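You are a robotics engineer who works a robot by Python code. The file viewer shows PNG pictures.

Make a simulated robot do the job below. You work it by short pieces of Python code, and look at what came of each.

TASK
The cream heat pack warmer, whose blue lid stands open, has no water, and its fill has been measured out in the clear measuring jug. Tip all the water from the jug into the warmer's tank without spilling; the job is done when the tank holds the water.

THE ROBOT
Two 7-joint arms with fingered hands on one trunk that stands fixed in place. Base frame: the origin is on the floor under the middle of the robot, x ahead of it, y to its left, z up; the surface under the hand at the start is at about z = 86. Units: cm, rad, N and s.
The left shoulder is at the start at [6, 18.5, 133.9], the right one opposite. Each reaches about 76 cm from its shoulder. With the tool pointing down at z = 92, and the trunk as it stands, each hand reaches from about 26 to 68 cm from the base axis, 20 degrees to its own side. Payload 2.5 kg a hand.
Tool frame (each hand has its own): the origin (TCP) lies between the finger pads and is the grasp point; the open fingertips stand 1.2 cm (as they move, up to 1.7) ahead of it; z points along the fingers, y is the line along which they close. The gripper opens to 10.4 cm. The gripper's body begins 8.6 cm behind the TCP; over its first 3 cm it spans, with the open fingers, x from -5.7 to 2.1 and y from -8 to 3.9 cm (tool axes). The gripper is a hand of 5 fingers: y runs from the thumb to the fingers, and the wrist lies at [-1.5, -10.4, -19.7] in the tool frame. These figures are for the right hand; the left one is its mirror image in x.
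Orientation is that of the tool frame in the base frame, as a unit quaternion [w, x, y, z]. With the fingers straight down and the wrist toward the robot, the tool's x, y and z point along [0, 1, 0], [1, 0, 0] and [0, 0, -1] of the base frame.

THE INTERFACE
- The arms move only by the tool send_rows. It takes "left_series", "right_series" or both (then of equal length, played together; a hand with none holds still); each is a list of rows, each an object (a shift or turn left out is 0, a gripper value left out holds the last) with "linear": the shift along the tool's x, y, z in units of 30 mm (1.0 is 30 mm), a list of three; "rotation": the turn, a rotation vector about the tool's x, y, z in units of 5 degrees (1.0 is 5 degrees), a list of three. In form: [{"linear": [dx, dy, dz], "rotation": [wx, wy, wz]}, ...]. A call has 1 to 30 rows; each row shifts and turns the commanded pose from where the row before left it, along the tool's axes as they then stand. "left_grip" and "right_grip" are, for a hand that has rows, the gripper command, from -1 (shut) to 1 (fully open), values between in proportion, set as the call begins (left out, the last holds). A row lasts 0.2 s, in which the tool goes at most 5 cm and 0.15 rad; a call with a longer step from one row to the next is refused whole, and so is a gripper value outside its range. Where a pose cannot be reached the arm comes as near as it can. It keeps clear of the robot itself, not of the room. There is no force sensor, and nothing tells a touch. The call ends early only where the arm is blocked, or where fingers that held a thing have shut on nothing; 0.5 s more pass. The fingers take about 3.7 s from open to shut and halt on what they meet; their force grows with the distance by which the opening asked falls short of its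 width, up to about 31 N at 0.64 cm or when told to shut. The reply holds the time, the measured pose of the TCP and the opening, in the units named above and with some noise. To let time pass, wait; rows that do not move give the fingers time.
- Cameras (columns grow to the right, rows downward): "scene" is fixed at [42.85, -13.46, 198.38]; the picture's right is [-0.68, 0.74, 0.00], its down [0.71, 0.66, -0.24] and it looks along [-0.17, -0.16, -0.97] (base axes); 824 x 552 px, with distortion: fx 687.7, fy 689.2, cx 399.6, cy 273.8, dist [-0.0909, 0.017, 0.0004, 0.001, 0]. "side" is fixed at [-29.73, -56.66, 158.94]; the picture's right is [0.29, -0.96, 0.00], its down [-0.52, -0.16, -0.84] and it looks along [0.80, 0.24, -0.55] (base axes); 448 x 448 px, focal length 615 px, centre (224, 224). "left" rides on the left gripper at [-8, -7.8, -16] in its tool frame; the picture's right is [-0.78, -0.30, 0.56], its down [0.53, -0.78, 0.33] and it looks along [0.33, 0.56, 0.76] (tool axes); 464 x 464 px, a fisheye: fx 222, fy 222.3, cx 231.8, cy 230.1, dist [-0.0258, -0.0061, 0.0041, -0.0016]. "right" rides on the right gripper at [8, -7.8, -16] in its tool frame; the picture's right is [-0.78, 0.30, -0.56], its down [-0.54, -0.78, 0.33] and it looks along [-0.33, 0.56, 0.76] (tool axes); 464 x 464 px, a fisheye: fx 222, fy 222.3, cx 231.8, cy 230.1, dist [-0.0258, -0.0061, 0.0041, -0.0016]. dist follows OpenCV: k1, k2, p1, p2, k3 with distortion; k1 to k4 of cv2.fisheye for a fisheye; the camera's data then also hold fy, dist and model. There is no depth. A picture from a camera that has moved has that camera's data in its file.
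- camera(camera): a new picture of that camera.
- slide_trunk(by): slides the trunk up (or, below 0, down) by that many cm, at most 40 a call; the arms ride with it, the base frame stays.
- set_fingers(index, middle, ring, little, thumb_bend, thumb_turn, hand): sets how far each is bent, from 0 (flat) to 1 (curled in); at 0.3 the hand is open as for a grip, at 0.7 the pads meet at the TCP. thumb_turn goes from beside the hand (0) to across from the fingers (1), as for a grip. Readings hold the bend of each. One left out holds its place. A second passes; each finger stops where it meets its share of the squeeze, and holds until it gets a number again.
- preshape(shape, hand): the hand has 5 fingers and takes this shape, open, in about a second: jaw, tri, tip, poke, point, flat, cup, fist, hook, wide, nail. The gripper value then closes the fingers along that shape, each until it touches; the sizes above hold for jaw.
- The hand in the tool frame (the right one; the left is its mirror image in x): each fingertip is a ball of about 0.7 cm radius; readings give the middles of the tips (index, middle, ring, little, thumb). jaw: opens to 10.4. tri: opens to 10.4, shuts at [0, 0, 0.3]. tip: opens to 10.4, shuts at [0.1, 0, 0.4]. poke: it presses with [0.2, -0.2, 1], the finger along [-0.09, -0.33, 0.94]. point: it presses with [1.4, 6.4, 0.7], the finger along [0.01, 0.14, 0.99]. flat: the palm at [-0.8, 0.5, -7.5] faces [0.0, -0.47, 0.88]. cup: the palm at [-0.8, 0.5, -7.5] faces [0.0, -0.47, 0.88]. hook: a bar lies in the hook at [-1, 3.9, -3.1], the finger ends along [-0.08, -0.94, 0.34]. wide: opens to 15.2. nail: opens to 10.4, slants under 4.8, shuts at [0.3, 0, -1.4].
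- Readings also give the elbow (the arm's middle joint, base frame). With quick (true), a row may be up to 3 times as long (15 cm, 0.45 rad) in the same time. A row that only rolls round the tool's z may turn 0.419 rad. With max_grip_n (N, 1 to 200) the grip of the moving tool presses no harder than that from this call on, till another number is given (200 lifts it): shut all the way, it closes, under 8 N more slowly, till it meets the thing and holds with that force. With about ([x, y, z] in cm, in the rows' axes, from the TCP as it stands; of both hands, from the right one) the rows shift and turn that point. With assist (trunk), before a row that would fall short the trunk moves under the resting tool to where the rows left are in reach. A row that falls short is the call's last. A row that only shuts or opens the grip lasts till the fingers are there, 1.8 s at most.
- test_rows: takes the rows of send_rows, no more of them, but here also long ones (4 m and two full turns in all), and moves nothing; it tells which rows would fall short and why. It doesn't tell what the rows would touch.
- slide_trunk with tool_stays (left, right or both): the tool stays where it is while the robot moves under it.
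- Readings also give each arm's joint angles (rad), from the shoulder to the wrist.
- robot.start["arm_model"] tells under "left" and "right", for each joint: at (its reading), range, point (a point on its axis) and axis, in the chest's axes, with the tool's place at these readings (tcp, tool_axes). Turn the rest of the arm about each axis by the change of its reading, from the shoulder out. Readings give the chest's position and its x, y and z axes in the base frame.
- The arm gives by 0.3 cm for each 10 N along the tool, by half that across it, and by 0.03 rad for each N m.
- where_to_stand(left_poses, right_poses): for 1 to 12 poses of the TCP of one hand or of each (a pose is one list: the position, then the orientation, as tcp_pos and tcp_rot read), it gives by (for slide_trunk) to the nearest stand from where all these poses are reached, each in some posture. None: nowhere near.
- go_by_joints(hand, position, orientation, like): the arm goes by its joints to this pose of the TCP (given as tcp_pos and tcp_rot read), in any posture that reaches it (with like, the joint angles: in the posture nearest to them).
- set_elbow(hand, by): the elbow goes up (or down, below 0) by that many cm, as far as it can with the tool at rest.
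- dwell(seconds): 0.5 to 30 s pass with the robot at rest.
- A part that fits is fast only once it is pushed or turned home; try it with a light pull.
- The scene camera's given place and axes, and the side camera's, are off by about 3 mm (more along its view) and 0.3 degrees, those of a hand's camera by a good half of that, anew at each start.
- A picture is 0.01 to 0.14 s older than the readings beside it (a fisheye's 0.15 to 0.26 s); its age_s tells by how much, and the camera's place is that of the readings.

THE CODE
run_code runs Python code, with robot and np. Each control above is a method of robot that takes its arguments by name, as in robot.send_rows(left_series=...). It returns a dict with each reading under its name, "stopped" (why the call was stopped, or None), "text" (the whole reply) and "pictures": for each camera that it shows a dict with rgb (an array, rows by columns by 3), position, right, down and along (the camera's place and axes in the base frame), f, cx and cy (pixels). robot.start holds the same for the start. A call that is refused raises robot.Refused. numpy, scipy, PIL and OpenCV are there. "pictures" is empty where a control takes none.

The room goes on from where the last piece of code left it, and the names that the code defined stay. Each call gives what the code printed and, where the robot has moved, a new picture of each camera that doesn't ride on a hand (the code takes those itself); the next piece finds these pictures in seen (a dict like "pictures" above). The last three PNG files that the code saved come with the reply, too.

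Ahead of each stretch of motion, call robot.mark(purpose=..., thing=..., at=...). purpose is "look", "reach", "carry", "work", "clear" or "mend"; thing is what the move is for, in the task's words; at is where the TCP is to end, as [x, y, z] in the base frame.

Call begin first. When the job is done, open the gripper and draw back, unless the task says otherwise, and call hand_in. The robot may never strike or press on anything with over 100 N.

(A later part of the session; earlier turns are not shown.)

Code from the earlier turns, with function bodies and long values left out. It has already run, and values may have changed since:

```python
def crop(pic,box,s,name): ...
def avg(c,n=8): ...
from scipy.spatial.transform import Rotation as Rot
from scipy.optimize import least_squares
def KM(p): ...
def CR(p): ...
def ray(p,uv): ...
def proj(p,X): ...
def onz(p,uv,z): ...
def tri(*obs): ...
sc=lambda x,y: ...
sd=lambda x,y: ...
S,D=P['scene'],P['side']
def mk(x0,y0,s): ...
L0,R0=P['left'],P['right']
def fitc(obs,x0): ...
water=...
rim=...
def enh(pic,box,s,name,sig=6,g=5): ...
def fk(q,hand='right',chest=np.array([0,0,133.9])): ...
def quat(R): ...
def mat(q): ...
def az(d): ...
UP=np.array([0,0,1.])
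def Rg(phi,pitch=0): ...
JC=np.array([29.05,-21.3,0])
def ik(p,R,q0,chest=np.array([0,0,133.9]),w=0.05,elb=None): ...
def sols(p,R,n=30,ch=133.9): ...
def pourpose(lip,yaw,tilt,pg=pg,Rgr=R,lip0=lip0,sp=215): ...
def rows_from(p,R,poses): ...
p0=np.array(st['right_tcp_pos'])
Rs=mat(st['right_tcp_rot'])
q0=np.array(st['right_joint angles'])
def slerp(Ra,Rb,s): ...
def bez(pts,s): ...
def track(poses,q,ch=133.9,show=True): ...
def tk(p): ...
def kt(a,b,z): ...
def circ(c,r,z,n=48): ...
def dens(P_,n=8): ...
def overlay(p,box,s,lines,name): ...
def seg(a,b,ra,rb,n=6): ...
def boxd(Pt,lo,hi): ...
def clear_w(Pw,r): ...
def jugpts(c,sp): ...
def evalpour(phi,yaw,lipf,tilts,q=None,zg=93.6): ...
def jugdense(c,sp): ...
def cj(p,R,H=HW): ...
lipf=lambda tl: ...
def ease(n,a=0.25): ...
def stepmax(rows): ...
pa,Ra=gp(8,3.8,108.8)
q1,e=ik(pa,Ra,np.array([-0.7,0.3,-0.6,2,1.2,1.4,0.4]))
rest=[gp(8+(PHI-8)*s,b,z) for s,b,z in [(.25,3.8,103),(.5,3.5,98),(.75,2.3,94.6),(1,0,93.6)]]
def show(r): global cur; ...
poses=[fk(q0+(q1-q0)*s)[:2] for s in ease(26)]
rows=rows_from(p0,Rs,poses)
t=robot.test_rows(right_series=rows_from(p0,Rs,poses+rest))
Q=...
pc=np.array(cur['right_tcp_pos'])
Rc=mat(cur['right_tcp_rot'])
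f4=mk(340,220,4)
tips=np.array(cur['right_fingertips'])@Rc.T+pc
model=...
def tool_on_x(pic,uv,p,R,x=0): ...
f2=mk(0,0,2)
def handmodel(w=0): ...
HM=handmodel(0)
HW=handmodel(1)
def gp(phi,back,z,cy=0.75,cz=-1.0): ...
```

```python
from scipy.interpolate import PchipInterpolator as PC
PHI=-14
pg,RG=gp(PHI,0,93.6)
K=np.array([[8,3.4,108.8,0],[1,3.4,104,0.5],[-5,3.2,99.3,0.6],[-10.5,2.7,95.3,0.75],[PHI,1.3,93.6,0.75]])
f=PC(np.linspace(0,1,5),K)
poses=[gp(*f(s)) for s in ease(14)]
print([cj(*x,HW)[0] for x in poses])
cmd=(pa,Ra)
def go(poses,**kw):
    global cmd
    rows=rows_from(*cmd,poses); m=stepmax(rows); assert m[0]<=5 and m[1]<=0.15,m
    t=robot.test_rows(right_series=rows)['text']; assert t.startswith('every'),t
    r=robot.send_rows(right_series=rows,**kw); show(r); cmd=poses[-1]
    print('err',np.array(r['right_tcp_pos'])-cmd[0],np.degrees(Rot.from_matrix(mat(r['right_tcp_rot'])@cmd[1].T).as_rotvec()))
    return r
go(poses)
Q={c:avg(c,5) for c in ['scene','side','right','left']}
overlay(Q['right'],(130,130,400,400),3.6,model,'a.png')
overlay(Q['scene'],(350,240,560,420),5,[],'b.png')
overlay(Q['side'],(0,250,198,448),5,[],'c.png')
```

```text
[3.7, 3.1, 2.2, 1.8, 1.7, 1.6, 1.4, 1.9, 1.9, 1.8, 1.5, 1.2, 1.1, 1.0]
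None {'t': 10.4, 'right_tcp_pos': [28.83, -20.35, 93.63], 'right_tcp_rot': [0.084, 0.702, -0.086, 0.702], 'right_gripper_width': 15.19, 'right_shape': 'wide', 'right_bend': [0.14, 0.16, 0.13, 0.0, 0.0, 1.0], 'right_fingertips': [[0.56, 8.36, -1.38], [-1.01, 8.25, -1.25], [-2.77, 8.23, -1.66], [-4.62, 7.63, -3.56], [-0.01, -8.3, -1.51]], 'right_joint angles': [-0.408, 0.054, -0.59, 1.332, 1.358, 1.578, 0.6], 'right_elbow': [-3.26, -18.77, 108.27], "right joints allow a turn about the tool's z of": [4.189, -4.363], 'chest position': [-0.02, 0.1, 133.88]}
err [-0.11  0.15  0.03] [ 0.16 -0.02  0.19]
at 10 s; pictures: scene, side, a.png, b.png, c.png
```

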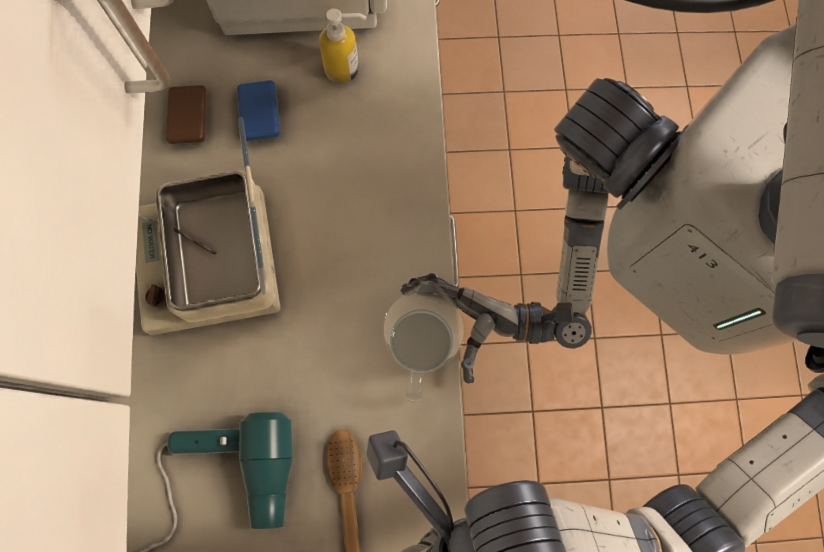

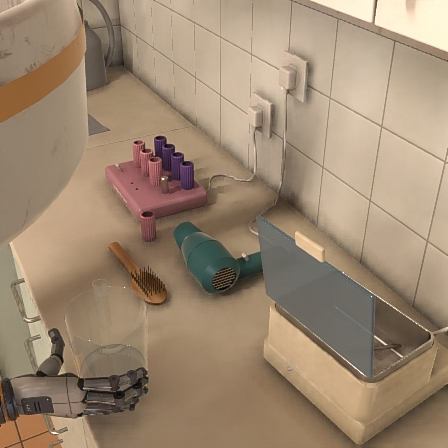

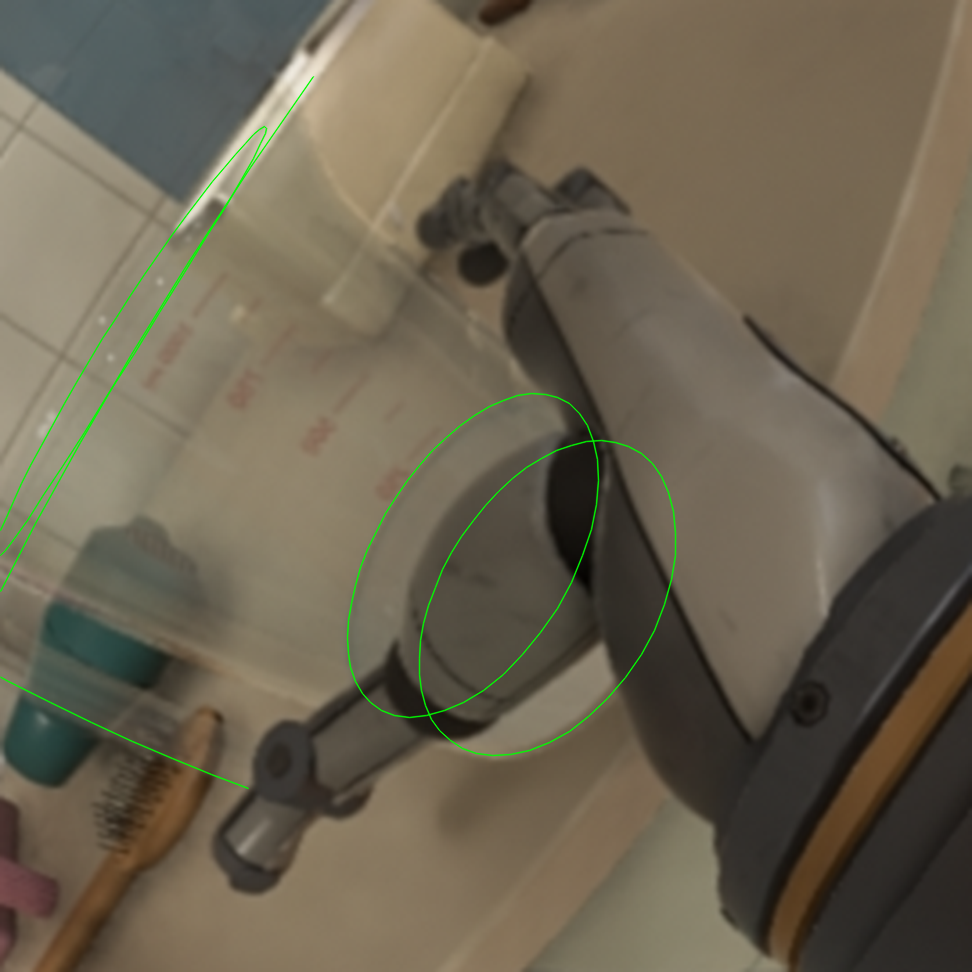

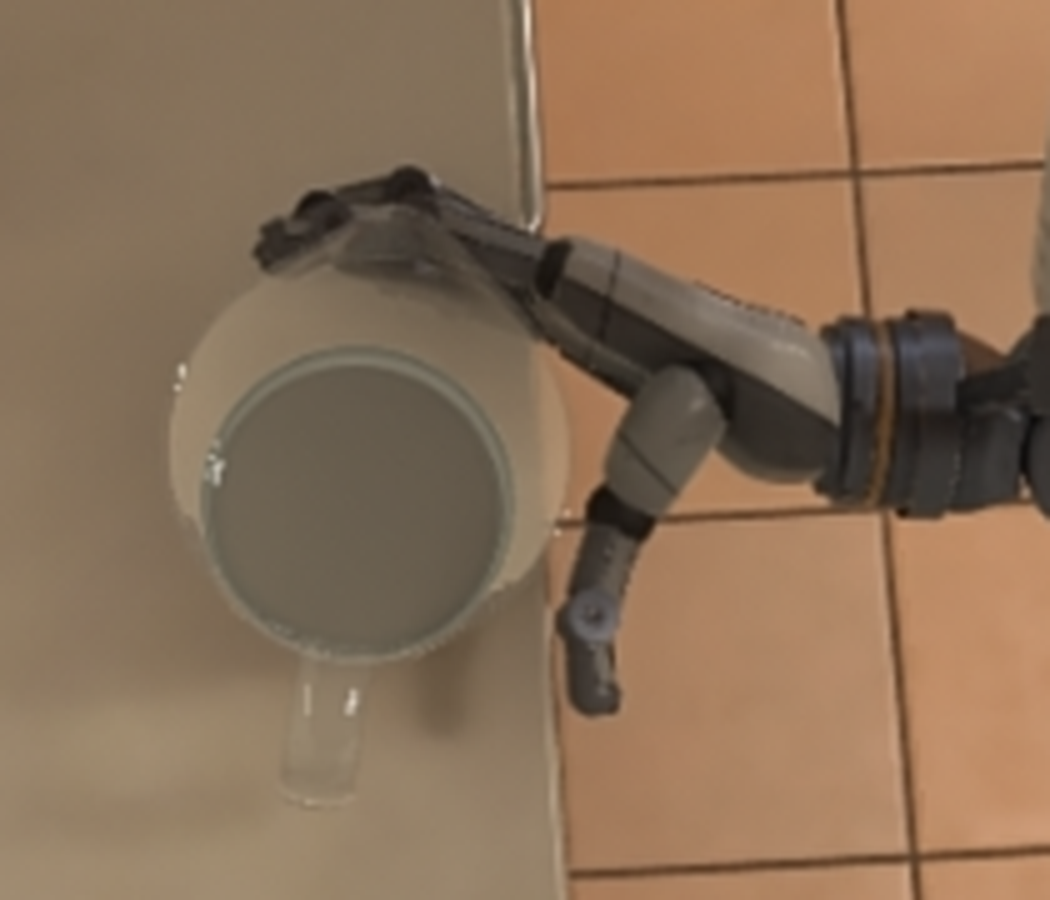

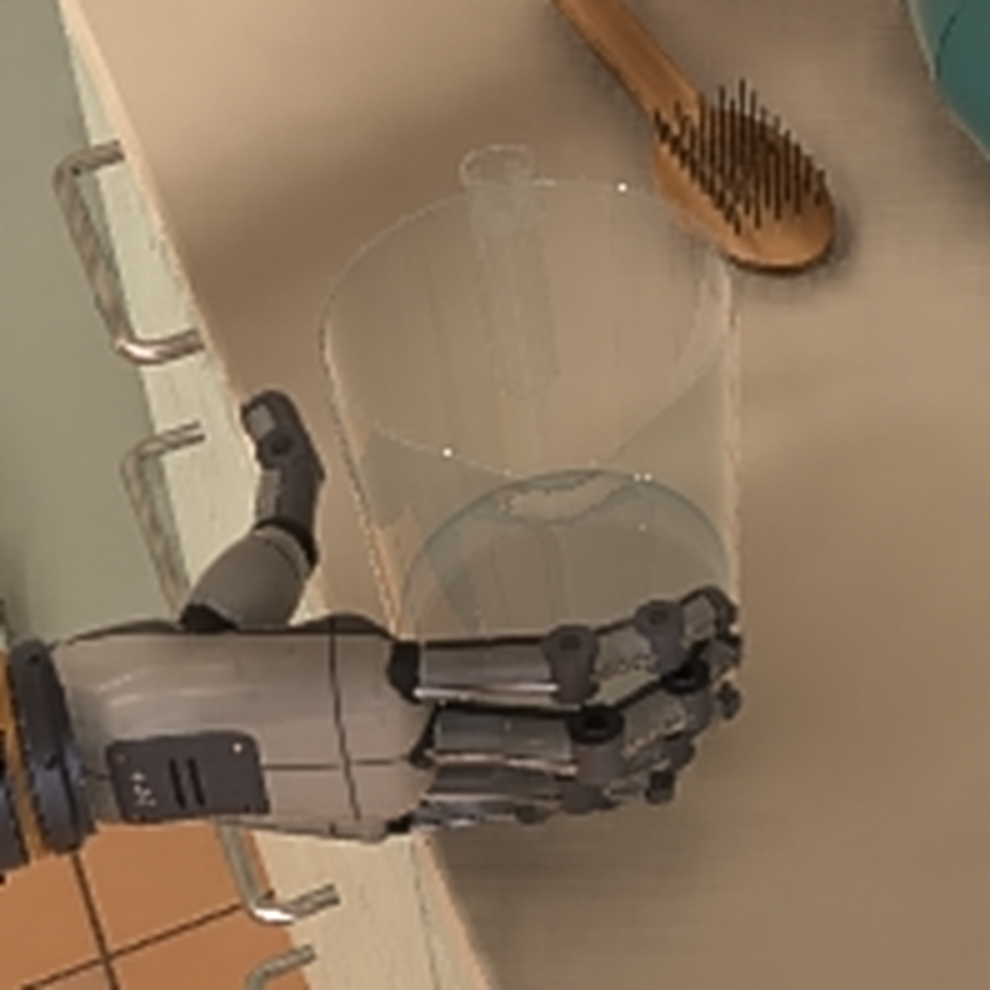

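```python
pc=np.array(cur['right_tcp_pos']); Rc=mat(cur['right_tcp_rot'])
def fit2(obs,z):
    r=least_squares(lambda x:[np.linalg.norm(onz(p,uv,z)[:2]-x[:2])-x[2] for p,uv in obs],[29,-21,5]); return r.x
cw=fit2([o for o in water if o[0] is S],89.85); cr=fit2([o for o in rim if o[0] is S],100.4); print(cw,cr)
cS=np.r_[(cw[:2]*.65+cr[:2]*.35),93.6]; ct=Rc.T@(cS-pc); print('jug in tool (scene)',ct)
f5=mk(350,240,5)
for n,q,x in [('palm1',(560,352),-0.5),('palm2',(630,397),-0.5),('thenar',(610,445),0),('mcp',(587,505),0),('prox',(573,565),0),('ip',(558,615),0),('tip',(592,695),0),('itip',(275,245),0.6)]:
    w=Rc.T@(onz(S,f5(*q),pc[2]+x)-pc); print(n,w,round(np.linalg.norm((w-ct)[1:])-5.4,2),round(np.linalg.norm((w+[0,0,1.5]-ct)[1:])-5.4,2))
overlay(Q['scene'],(350,240,560,420),5,[circ(cS,5.4,93.6),circ(cS-Rc[:,2]*1.5,5.4,93.6)],'b.png')
```

```text
[ 28.93 -21.6    4.99] [ 28.82 -21.62   5.74]
jug in tool (scene) [-0.03  1.21  0.36]
palm1 [-0.5   1.23 -7.07] 2.03 0.53
palm2 [-0.51 -1.14 -8.08] 3.36 1.93
thenar [-0.01 -2.07 -6.61] 2.3 0.98
mcp [-0.01 -3.2  -4.96] 1.51 0.44
prox [-0.01 -4.48 -3.55] 1.51 0.78
ip [-0.02 -5.48 -2.3 ] 1.8 1.39
tip [-0.02 -8.05 -1.79] 4.1 3.88
itip [ 0.62  8.76 -1.42] 2.36 2.15
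at 10 s; pictures: b.png
```

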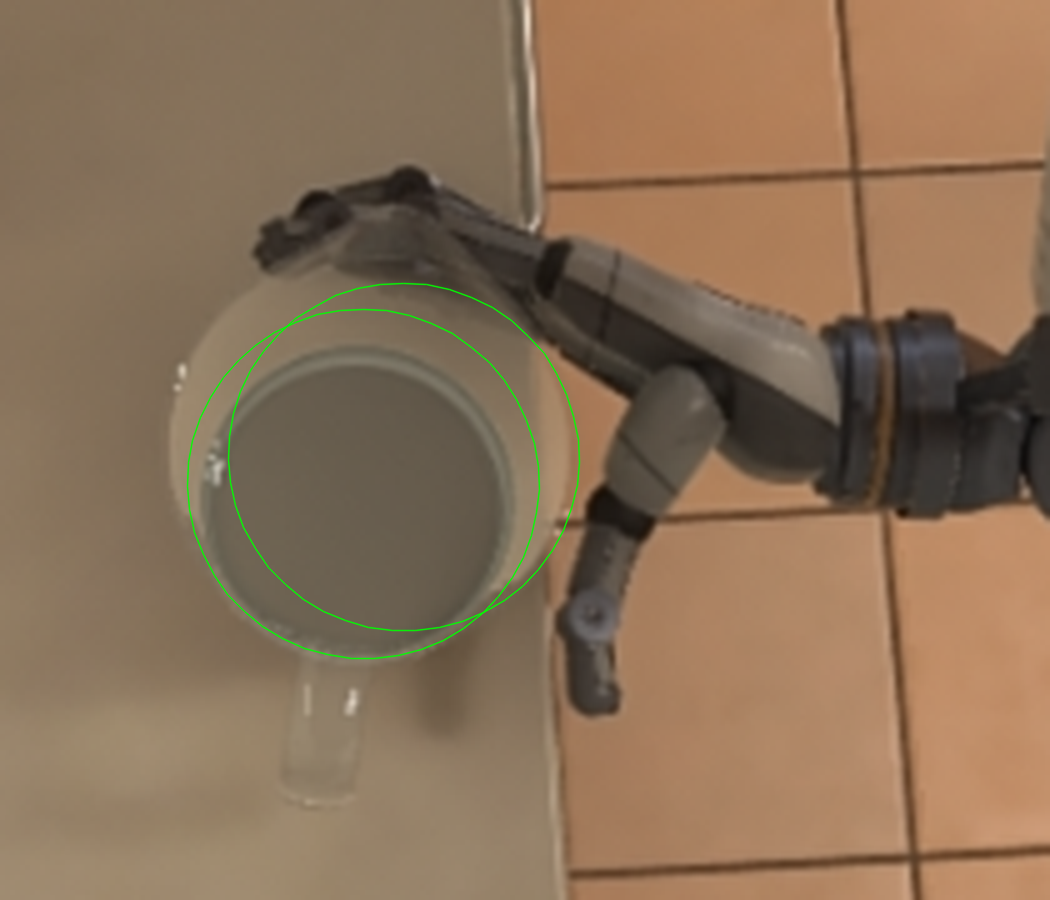

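```python
pA=cmd[0]; pg=pA+RG@np.array([0,0.1,1.9])
go([(pA+(pg-pA)*s,RG) for s in (0.3,0.65,0.9,1)])
r=go([(pg,RG)],right_grip=-1)
print(r['text'])
Q={c:avg(c,5) for c in ['scene','side','right','left']}
overlay(Q['right'],(100,110,400,410),3.3,model,'a.png')
overlay(Q['scene'],(350,240,560,420),5,[circ(cS,5.4,93.6),circ(cr,5.74,100.4)],'b.png')
overlay(Q['side'],(0,250,198,448),5,[],'c.png')
```

```text
None {'t': 11.5, 'right_tcp_pos': [30.58, -20.93, 93.73], 'right_tcp_rot': [0.084, 0.702, -0.086, 0.702], 'right_gripper_width': 15.19, 'right_shape': 'wide', 'right_bend': [0.14, 0.16, 0.13, 0.0, 0.0, 1.0], 'right_fingertips': [[0.58, 8.27, -1.59], [-1.01, 8.25, -1.25], [-2.77, 8.23, -1.66], [-4.62, 7.63, -3.56], [-0.01, -8.3, -1.51]], 'right_joint angles': [-0.37, 0.056, -0.569, 1.325, 1.374, 1.545, 0.583], 'right_elbow': [-2.4, -19.02, 108.3], "right joints allow a turn about the tool's z of": [4.363, -4.363], 'chest position': [-0.01, 0.1, 133.88]}
err [-0.18  0.13  0.13] [ 0.16 -0.02  0.19]
None {'t': 14.2, 'right_tcp_pos': [30.58, -20.97, 93.73], 'right_tcp_rot': [0.087, 0.701, -0.083, 0.703], 'right_gripper_width': 12.44, 'right_shape': 'wide', 'right_bend': [0.26, 0.28, 0.27, 0.2, 0.16, 0.98], 'right_fingertips': [[0.63, 6.98, -0.76], [-1.14, 6.34, 0.2], [-2.78, 6.38, -0.28], [-4.42, 6.56, -2.54], [0.05, -5.23, 0.09]], 'right_joint angles': [-0.368, 0.056, -0.569, 1.319, 1.37, 1.548, 0.583], 'right_elbow': [-1.92, -18.69, 107.85], "right joints allow a turn about the tool's z of": [4.363, -4.363], 'chest position': [-0.01, 0.09, 133.88]}
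err [-0.18  0.09  0.13] [-0.34 -0.12  0.19]
t: 14.2
left_tcp_pos: [52.94, -4.89, 130.79]
left_tcp_rot: [0.0, 0.707, 0.708, 0.0]
left_gripper_width: 10.36
left_shape: jaw
left_bend: [0.3, 0.3, 0.3, 0.3, 0.3, 0.97]
left_fingertips: [[-0.63, 5.81, 0.31], [1.11, 5.94, 0.47], [2.83, 5.99, 0.03], [4.33, 5.72, -1.94], [-0.03, -5.9, 0.23]]
left_joint angles: [1.452, -0.185, -0.634, 1.223, 0.36, -1.969, 0.723]
left_elbow: [32.35, 12.41, 132.34]
right_tcp_pos: [30.58, -20.97, 93.73]
right_tcp_rot: [0.087, 0.701, -0.083, 0.703]
right_gripper_width: 12.44
right_shape: wide
right_bend: [0.26, 0.28, 0.27, 0.2, 0.16, 0.98]
right_fingertips: [[0.63, 6.98, -0.76], [-1.14, 6.34, 0.2], [-2.78, 6.38, -0.28], [-4.42, 6.56, -2.54], [0.05, -5.23, 0.09]]
right_joint angles: [-0.368, 0.056, -0.569, 1.319, 1.37, 1.548, 0.583]
right_elbow: [-1.92, -18.69, 107.85]
right joints allow a turn about the tool's z of: [4.363, -4.363]
trunk travel left (down, up): [-73.4, 20.6]
chest position: [-0.01, 0.09, 133.88]
chest axes: [[1.0, 0.0, 0.0], [0.0, 1.0, 0.0001], [0.0, -0.0001, 1.0]]
at 14 s; pictures: scene, side, a.png, b.png, c.png
```

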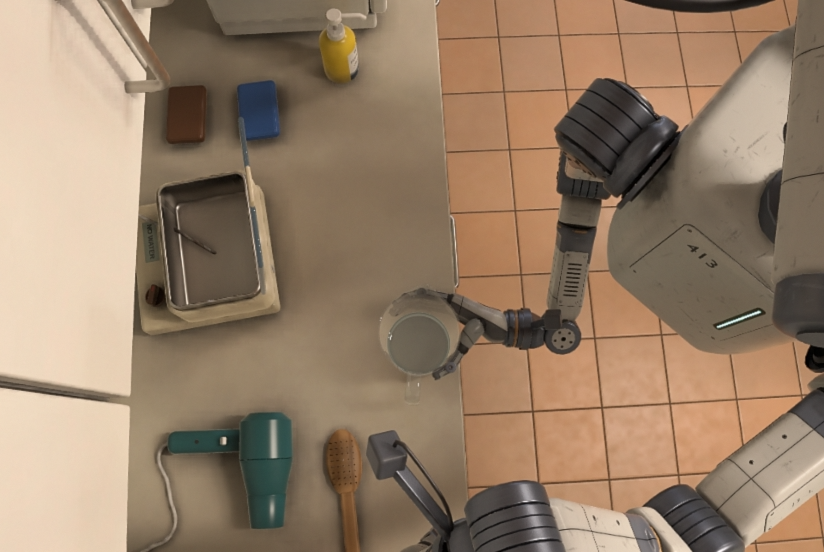

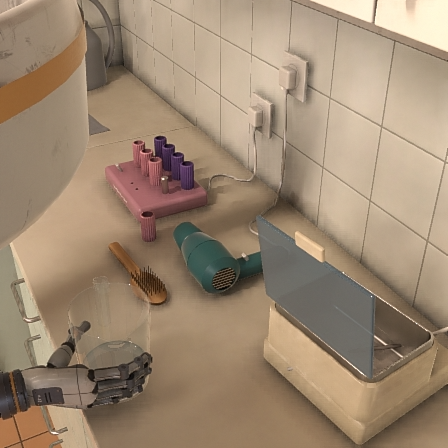

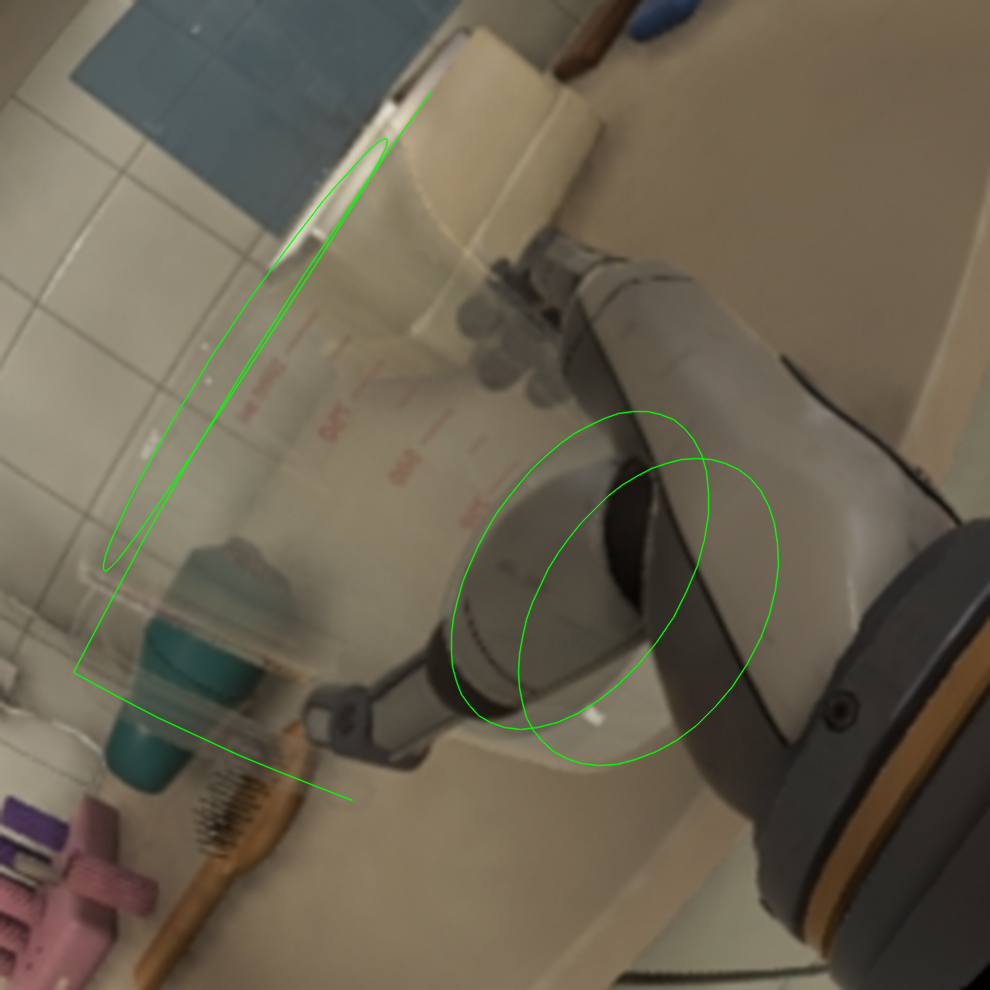

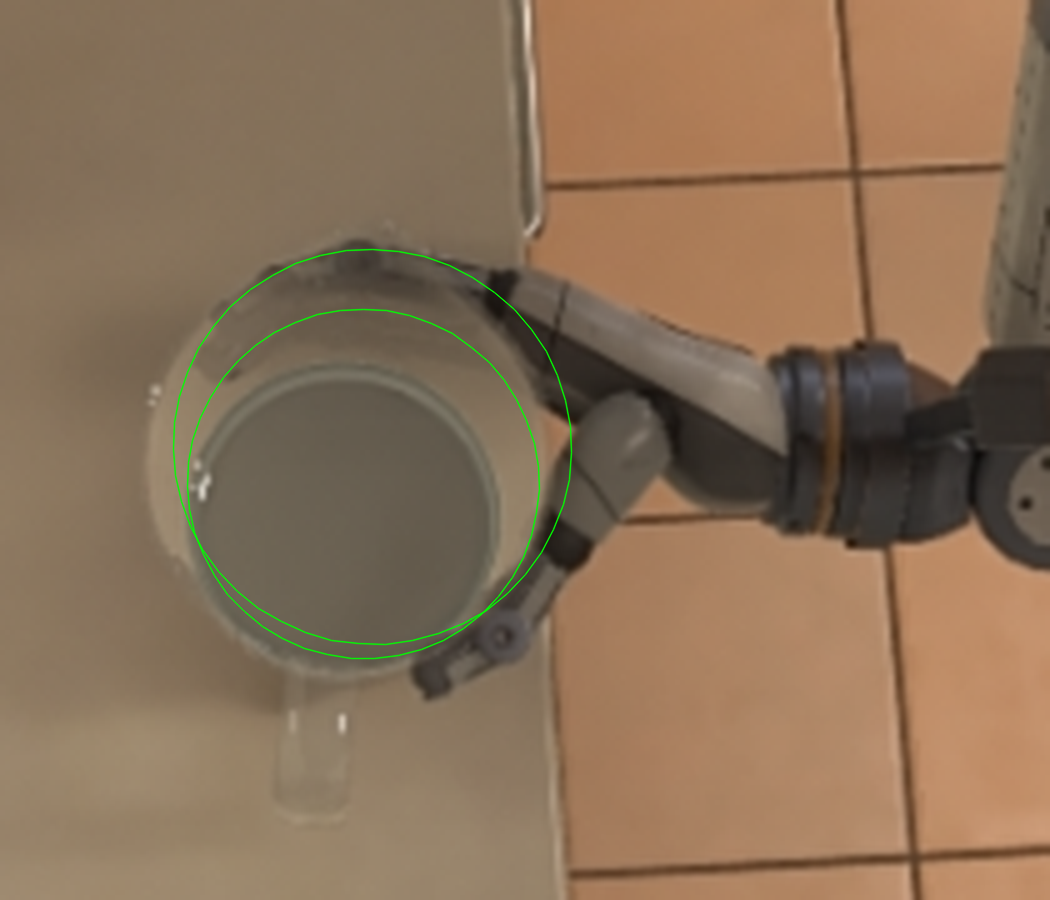

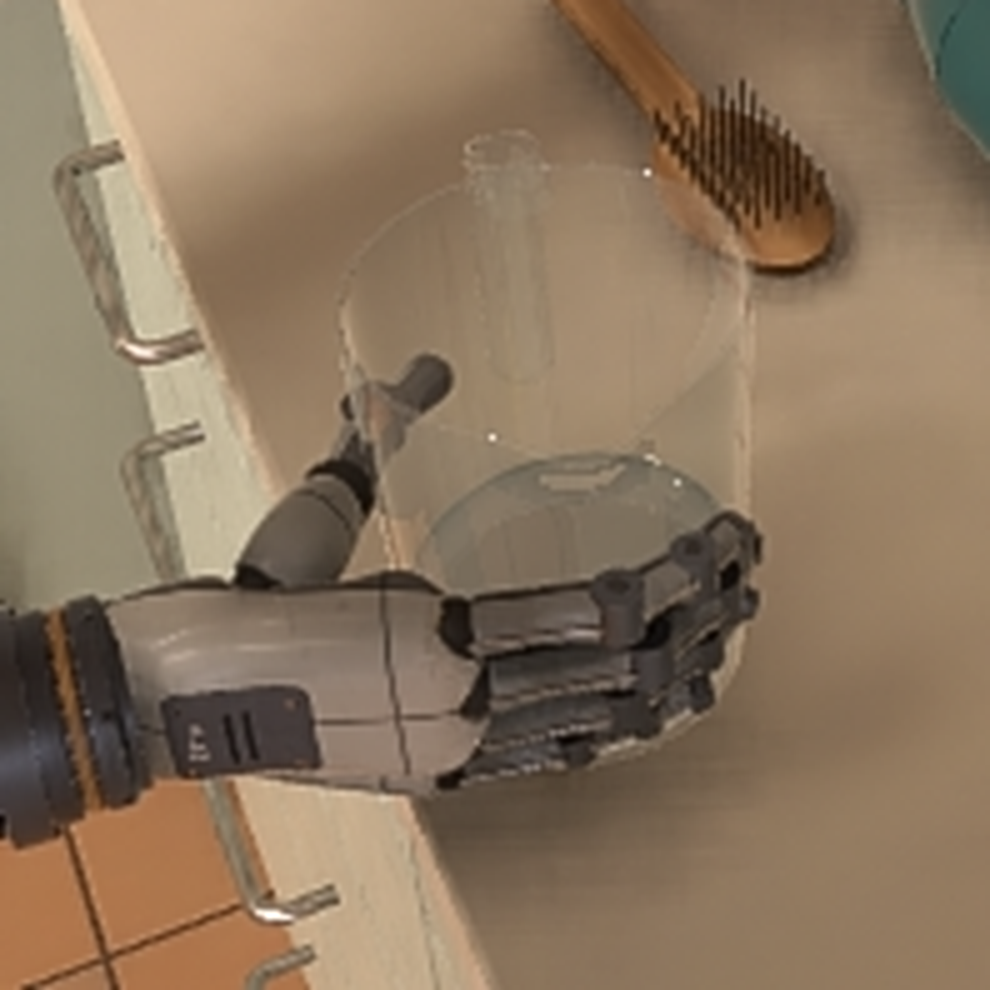

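```python
G=Q; pgm=np.array(cur['right_tcp_pos']); Rgm=mat(cur['right_tcp_rot'])
robot.mark(purpose="carry",thing="clear measuring jug",at=[55,-48,109])
pl=pg+np.array([1.2,-1.2,3.5])
go([(bez([pg,pg+[0,0,2.2],pl],s),RG) for s in ease(7,0.35)])
Q={c:avg(c,5) for c in ['scene','side','right','left']}
a=np.concatenate([G['right']['rgb'][110:410,100:400],Q['right']['rgb'][110:410,100:400]],1); crop(a,(0,0,600,300),2.8,'a.png')
overlay(Q['scene'],(330,240,540,420),5,[],'b.png')
overlay(Q['side'],(0,240,198,438),5,[],'c.png')
```

```text
None {'t': 16.1, 'right_tcp_pos': [31.99, -22.32, 97.15], 'right_tcp_rot': [0.084, 0.703, -0.085, 0.701], 'right_gripper_width': 10.47, 'right_shape': 'wide', 'right_bend': [0.27, 0.28, 0.27, 0.18, 0.38, 0.98], 'right_fingertips': [[0.57, 6.82, -0.66], [-1.21, 6.36, 0.17], [-2.83, 6.4, -0.17], [-4.37, 6.59, -2.51], [-0.12, -5.33, 0.17]], 'right_joint angles': [-0.386, 0.157, -0.611, 1.538, 1.457, 1.553, 0.435], 'right_elbow': [-2.56, -21.34, 108.53], "right joints allow a turn about the tool's z of": [4.189, -4.363], 'chest position': [0.01, 0.09, 133.88]}
err [ 0.03 -0.06  0.05] [0.1  0.15 0.27]
at 16 s; pictures: scene, side, a.png, b.png, c.png
```

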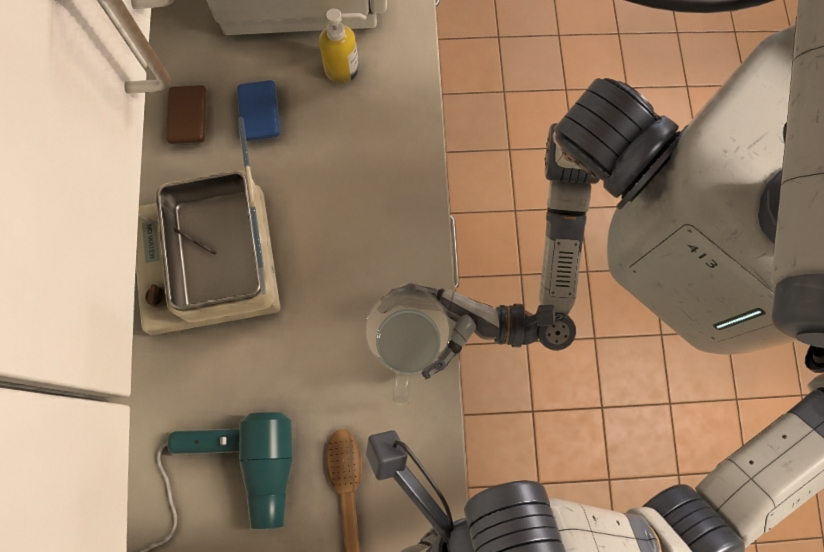

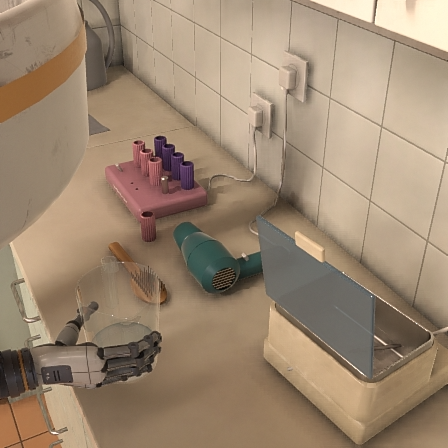

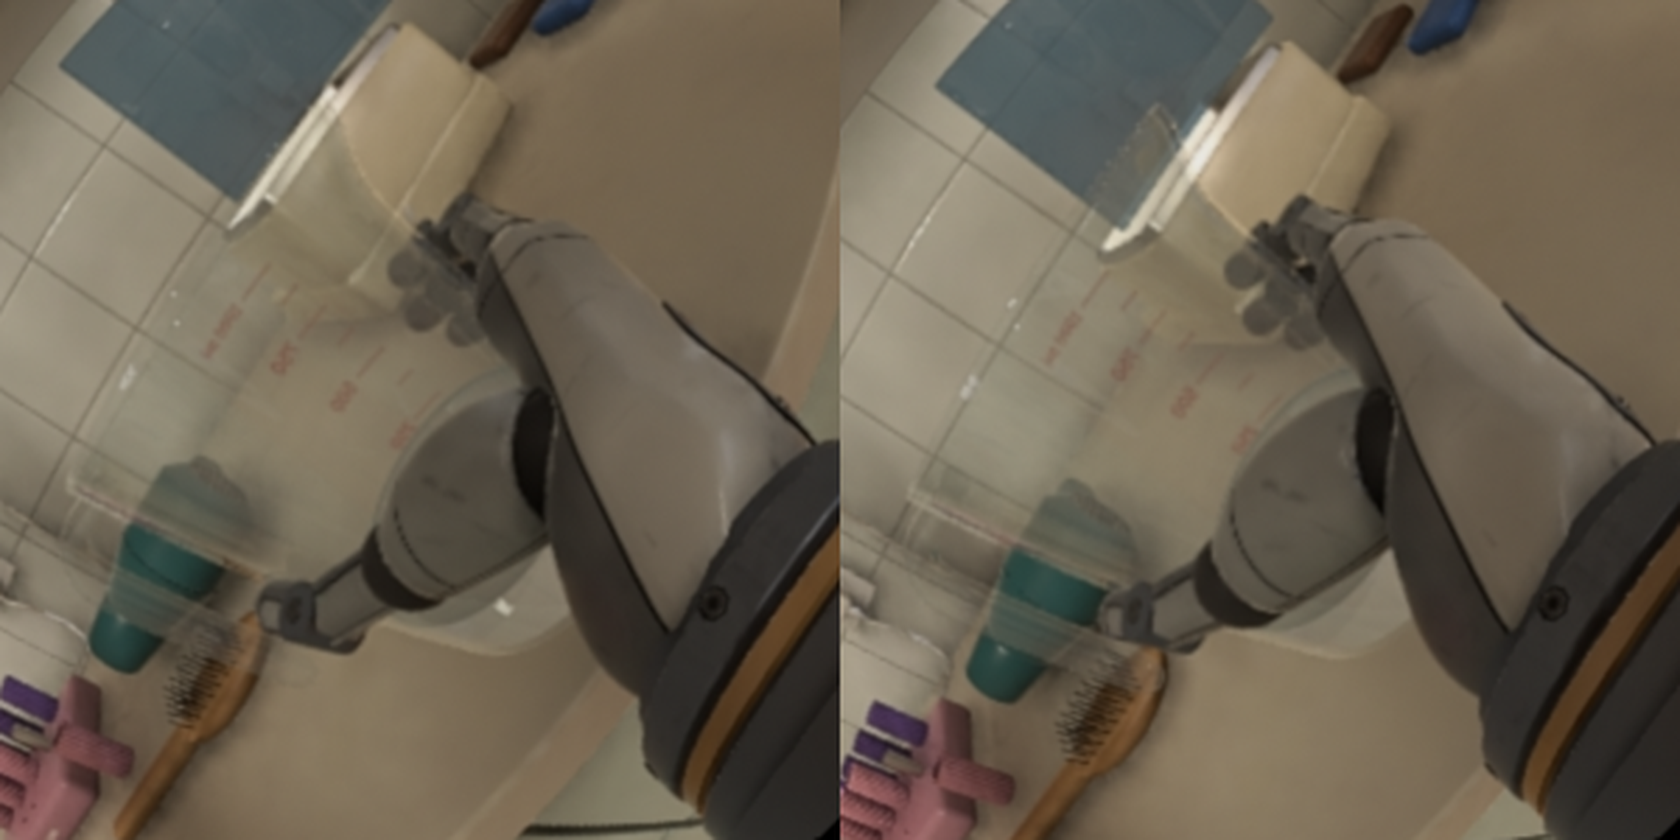

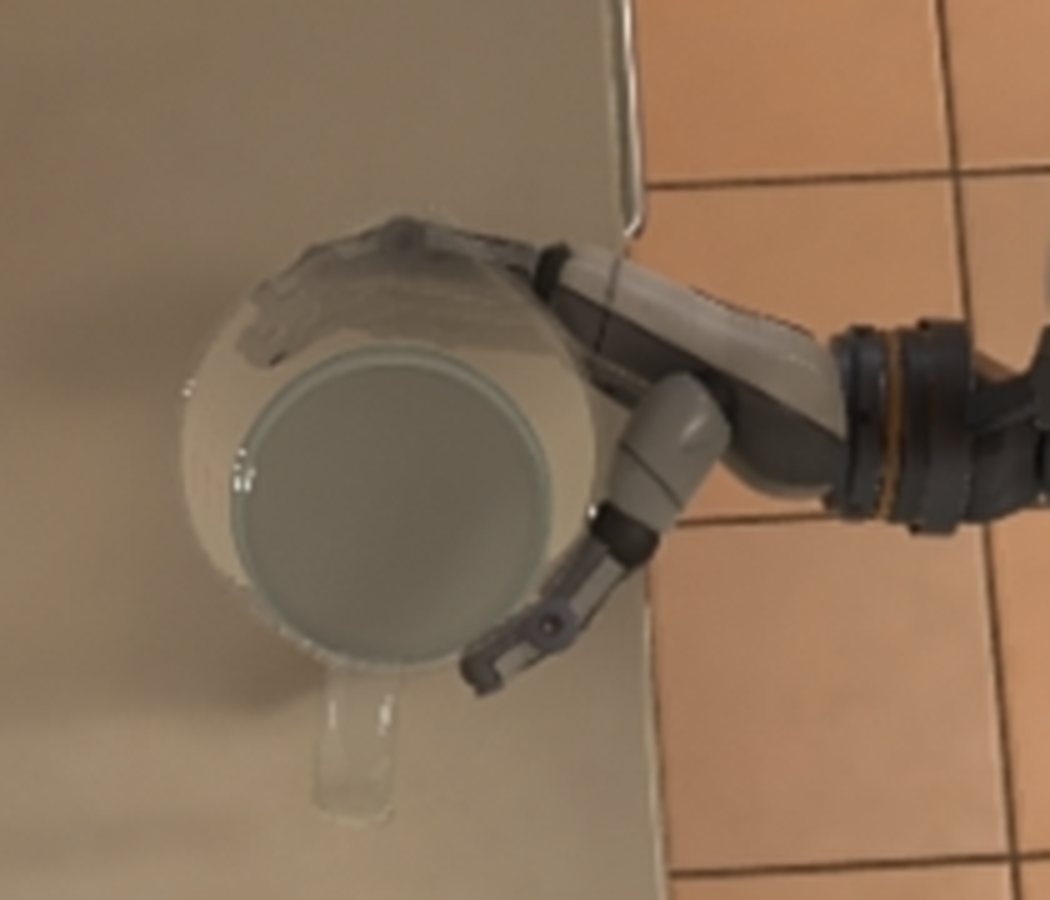

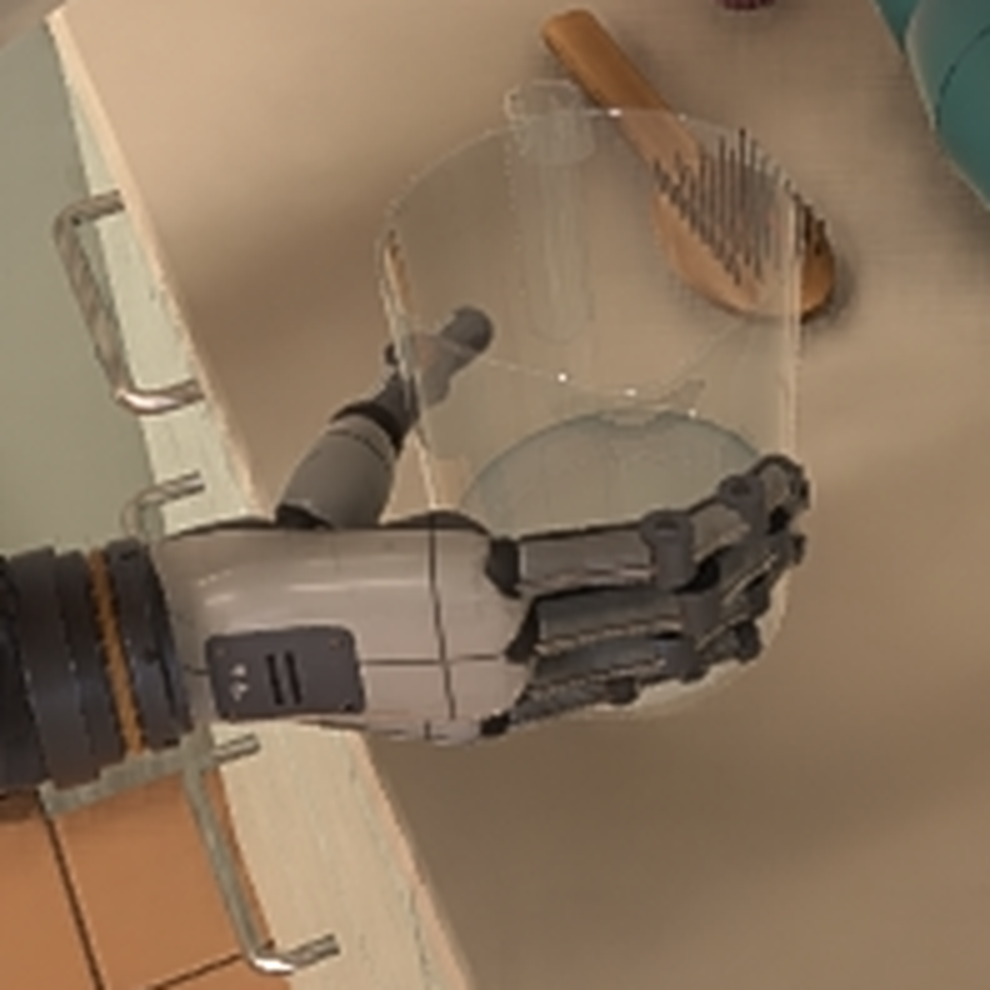

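```python
pc=np.array(cur['right_tcp_pos']); Rc=mat(cur['right_tcp_rot']); Lf=Q
fs=mk(330,240,5); fd=mk(0,240,5); fr=mk(100-300,110,2.8)
lipw,e=tri((Q['scene'],fs(418,205)),(Q['side'],fd(640,425)),(Q['right'],fr(1160,106))); print('lip',lipw,e,Rc.T@(lipw-pc))
rimo=[(Q['scene'],fs(*q)) for q in [(182,440),(596,440),(230,310),(240,580),(290,632),(590,512),(565,335)]]+[(Q['side'],fd(*q)) for q in [(382,250),(430,170),(510,127),(615,112),(700,122),(790,190),(400,325),(760,305)]]
c,e=fitc(rimo,[30,-22,104,5.8]); print(c,e,Rc.T@(c[:3]-pc))
hw,e=tri((Q['scene'],fs(353,810)),(Q['side'],fd(545,88))); print('handle',hw,e)
d=lipw-hw; print('spout az',np.degrees(np.arctan2(d[1],d[0]))%360); d=lipw-c[:3]; print(np.degrees(np.arctan2(d[1],d[0]))%360,np.linalg.norm(d))
wo=[(Q['scene'],fs(*q)) for q in [(231,500),(551,500),(390,343),(390,665)]]; print('water',fit2(wo,93.2),'rim',fit2(rimo[:7],103.75))
```

```text
lip [ 25.3  -26.85 103.84] [0.17, 0.54, 0.55] [ 6.68  5.98 -5.44]
[ 30.87 -22.83 104.38   5.81] [ 0.06 -0.25  0.14 -0.17  0.07 -0.14 -0.14  0.05  0.13  0.14 -0.05 -0.04 -0.11  0.28  0.03] [ 7.23  0.75 -0.99]
handle [ 38.93 -17.11 102.6 ] [0.11, 0.11]
spout az 215.55461082395811
215.84654704891662 6.88688658317466
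water [ 30.82 -22.83   4.96] rim [ 30.82 -23.03   5.79]
at 16 s; pictures: none, as the robot has not moved
```

```python
LIPT=np.array([6.65,6.15,-5.5]); CT=np.array([0,0.85,-0.9]); SP=215.3
def pp(lip,yaw,tilt):
    Rj=Rot.from_rotvec(np.cross(UP,az(yaw))*np.radians(tilt)).as_matrix()@Rot.from_rotvec(UP*np.radians(yaw-SP)).as_matrix()@RG
    return np.array(lip)-Rj@LIPT,Rj
c0=pg+RG@CT; c0[2]=0
Jt=(jugdense(c0,SP)-pg)@RG
# volume below the lip against tilt
g=np.mgrid[-6:7:.1,-6:6:.1,0.4:13.5:.1].reshape(3,-1).T; g=g[np.hypot(g[:,0],g[:,1])<4.8+0.8*g[:,2]/13.5]
print([(t,int(((-(g[:,0]-6.9)*np.sin(np.radians(t))+(g[:,2]-13.4)*np.cos(np.radians(t)))<0).sum()/1000)) for t in range(45,95,5)])
def handhold():
    H=[]
    for x in (0.9,-1.0,-2.8,-4.7):
        pip=[x,7.3,-5.5]; dip=[x,8.0,-2.6]; tip=[x,6.7,-0.2]
        H+=seg([x,3.2,-8.1],pip,1.2,1.1)+seg(pip,dip,1.1,0.9,3)+seg(dip,tip,0.9,0.8,3)
    H+=seg([0,-2.3,-9.6],[0,-3.4,-7],1.5,1.5,3)+seg([0,-4.0,-5.1],[0,-5.5,-2.2],1.05,1,5)+seg([0,-5.5,-2.2],[0,-5.3,0.2],0.9,0.8,4)
    for x in (0.6,-1.7,-4.0): H+=seg([x*0.7-0.5,-4.3,-12.3],[x,1.8,-8.8],2.2,1.7)
    H+=seg([-1.5,-6.2,-14.2],[-1.5,-10.4,-19.7],3.5,4.8)
    H+=seg([1.5,-7.5,-16],[7,-8.3,-17],1.2,1.2)+[np.array([8.5,-8.6,-17.1,2.6])]
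    return np.array(H)
HM=handhold()
dry=np.array([onz(S,uv,91) for uv in [(266,430),(266,470),(266,510),(225,440),(180,440)]]); print(dry)
def check(poses,labels=None):
    for i,(p,Rp) in enumerate(poses):
        Hh=HM[:,:3]@Rp.T+p; Jj=Jt@Rp.T+p
        hb,hl=clear_w(Hh,HM[:,3]); jb,jl=clear_w(Jj,0)
        dd=np.linalg.norm(np.r_[Jj,Hh][:,None]-dry[None],axis=2).min()-5
        print(i,'' if labels is None else round(labels[i],1),p,f"hand-body {hb.min():.1f}({hb.argmin()}) hand-lid {hl.min():.1f}({hl.argmin()}) jug-body {jb.min():.1f} jug-lid {jl.min():.1f} dryer {dd:.1f}")
YAW=203
lz=PC([30,42,50,60,70,80,90,112],[111,108.8,107.3,105.5,104,102.7,101.8,101.3])
la=PC([30,60,90,112],[5.4,5.2,5.0,5.0])
lipf=lambda t: kt(float(la(t)),-1.8,float(lz(t)))
lipc=cmd[0]+cmd[1]@LIPT; print(tk(lipc))
def carry(s):
    lip=bez([lipc,lipc+[5,-5,7],kt(20,-2.5,113.5),lipf(42)],s)
    u=np.clip((s-0.45)/0.55,0,1)
    return pp(lip,SP+(YAW-SP)*min(1,s/0.8),42*u**1.6)
cp=[carry(s) for s in ease(26,0.3)]
check(cp); T=list(range(42,113,7)); pour=[pp(lipf(t),YAW,t) for t in T]; check(pour,T)
print(stepmax(rows_from(*cmd,cp)),robot.test_rows(right_series=rows_from(*cmd,cp[1::2]+pour))['text'])
```

```text
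[(45, 499), (50, 392), (55, 288), (60, 197), (65, 120), (70, 60), (75, 18), (80, 0), (85, 0), (90, 0)]
[[ 55.59 -29.62  91.  ]
 [ 59.83 -25.41  91.  ]
 [ 64.   -21.29  91.  ]
 [ 61.   -33.18  91.  ]
 [ 65.82 -38.29  91.  ]]
[ 13.37  29.56 103.75]
0  [ 32.02 -22.32  97.17] hand-body 15.8(11) hand-lid 16.2(11) jug-body 15.5 jug-lid 14.8 dryer 14.6
1  [ 32.2  -22.5   97.39] hand-body 15.5(11) hand-lid 15.9(11) jug-body 15.3 jug-lid 14.6 dryer 14.3
2  [ 32.53 -22.8   97.75] hand-body 15.1(11) hand-lid 15.5(11) jug-body 14.9 jug-lid 14.1 dryer 13.9
3  [ 33.05 -23.24  98.24] hand-body 14.5(23) hand-lid 14.8(11) jug-body 14.3 jug-lid 13.4 dryer 13.2
4  [ 33.81 -23.83  98.85] hand-body 13.6(23) hand-lid 13.8(11) jug-body 13.5 jug-lid 12.5 dryer 12.3
5  [ 34.85 -24.58  99.55] hand-body 12.4(23) hand-lid 12.5(11) jug-body 12.4 jug-lid 11.3 dryer 11.1
6  [ 36.23 -25.51 100.33] hand-body 10.9(35) hand-lid 10.9(11) jug-body 11.1 jug-lid 9.9 dryer 9.6
7  [ 37.98 -26.65 101.15] hand-body 9.1(35) hand-lid 9.0(11) jug-body 9.6 jug-lid 8.3 dryer 7.9
8  [ 39.93 -27.89 101.91] hand-body 7.2(47) hand-lid 7.1(11) jug-body 8.0 jug-lid 6.8 dryer 6.2
9  [ 41.96 -29.2  102.59] hand-body 5.4(47) hand-lid 5.3(11) jug-body 6.7 jug-lid 5.5 dryer 4.7
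10  [ 44.02 -30.57 103.16] hand-body 3.8(46) hand-lid 3.6(8) jug-body 5.6 jug-lid 4.6 dryer 3.6
11  [ 46.06 -32.01 103.64] hand-body 2.1(44) hand-lid 2.1(8) jug-body 4.9 jug-lid 3.9 dryer 3.2
12  [ 48.11 -33.45 104.14] hand-body 1.8(43) hand-lid 1.7(7) jug-body 4.8 jug-lid 3.1 dryer 2.8
13  [ 50.14 -34.9  104.72] hand-body 1.8(41) hand-lid 1.7(5) jug-body 5.1 jug-lid 3.1 dryer 2.9
14  [ 52.05 -36.38 105.31] hand-body 2.1(41) hand-lid 2.3(5) jug-body 5.4 jug-lid 3.8 dryer 3.4
15  [ 53.76 -37.91 105.91] hand-body 2.3(41) hand-lid 3.7(4) jug-body 5.6 jug-lid 4.7 dryer 4.1
16  [ 55.19 -39.49 106.51] hand-body 2.4(41) hand-lid 4.9(2) jug-body 5.6 jug-lid 5.9 dryer 5.1
17  [ 56.27 -41.14 107.12] hand-body 2.2(41) hand-lid 5.9(1) jug-body 5.5 jug-lid 7.1 dryer 5.9
18  [ 56.88 -42.72 107.69] hand-body 1.9(41) hand-lid 6.2(65) jug-body 5.2 jug-lid 8.0 dryer 6.7
19  [ 57.   -44.1  108.17] hand-body 1.5(41) hand-lid 6.3(65) jug-body 4.8 jug-lid 8.4 dryer 7.5
20  [ 56.8  -45.3  108.56] hand-body 1.0(41) hand-lid 6.2(64) jug-body 4.4 jug-lid 8.4 dryer 8.4
21  [ 56.4  -46.32 108.87] hand-body 0.5(41) hand-lid 5.6(90) jug-body 4.0 jug-lid 8.3 dryer 9.2
22  [ 55.94 -47.14 109.1 ] hand-body 0.1(41) hand-lid 4.6(90) jug-body 3.6 jug-lid 8.2 dryer 9.9
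23  [ 55.52 -47.73 109.26] hand-body -0.1(41) hand-lid 3.9(90) jug-body 3.3 jug-lid 8.1 dryer 10.4
24  [ 55.24 -48.09 109.35] hand-body -0.1(41) hand-lid 3.5(90) jug-body 3.1 jug-lid 8.1 dryer 10.8
25  [ 55.13 -48.21 109.38] hand-body -0.1(41) hand-lid 3.3(90) jug-body 3.1 jug-lid 8.0 dryer 10.9
0 42 [ 55.13 -48.21 109.38] hand-body -0.1(41) hand-lid 3.3(90) jug-body 3.1 jug-lid 8.0 dryer 10.9
1 49 [ 54.97 -48.3  109.35] hand-body -0.1(41) hand-lid 3.2(90) jug-body 3.5 jug-lid 7.7 dryer 10.8
2 56 [ 54.66 -48.46 109.31] hand-body 0.3(29) hand-lid 3.2(90) jug-body 3.8 jug-lid 7.3 dryer 10.5
3 63 [ 54.21 -48.68 109.35] hand-body 0.3(29) hand-lid 3.2(90) jug-body 3.9 jug-lid 6.9 dryer 10.4
4 70 [ 53.62 -48.96 109.48] hand-body 0.5(29) hand-lid 3.2(90) jug-body 4.1 jug-lid 6.5 dryer 10.6
5 77 [ 52.91 -49.29 109.59] hand-body 0.6(17) hand-lid 3.4(90) jug-body 3.9 jug-lid 6.1 dryer 11.0
6 84 [ 52.09 -49.67 109.78] hand-body 0.7(17) hand-lid 3.6(90) jug-body 3.1 jug-lid 5.6 dryer 11.7
7 91 [ 51.19 -50.06 110.13] hand-body 1.1(5) hand-lid 3.8(90) jug-body 2.6 jug-lid 5.2 dryer 12.4
8 98 [ 50.21 -50.47 110.62] hand-body 1.6(5) hand-lid 3.9(90) jug-body 2.3 jug-lid 4.8 dryer 13.2
9 105 [ 49.15 -50.92 111.05] hand-body 2.1(5) hand-lid 3.4(60) jug-body 2.2 jug-lid 4.3 dryer 14.1
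10 112 [ 48.03 -51.4  111.44] hand-body 2.7(5) hand-lid 2.8(60) jug-body 2.1 jug-lid 3.9 dryer 15.2
(np.float64(2.558701462542691), np.float64(0.08628201773188772)) every row is in reach
right fingertips at the last pose, as now bent (base frame): [[50.9, -54.4, 106.0], [52.2, -54.2, 107.6], [53.6, -53.3, 107.9], [54.9, -51.0, 107.0], [45.2, -48.9, 115.4]]
at 16 s; pictures: scene, side
```

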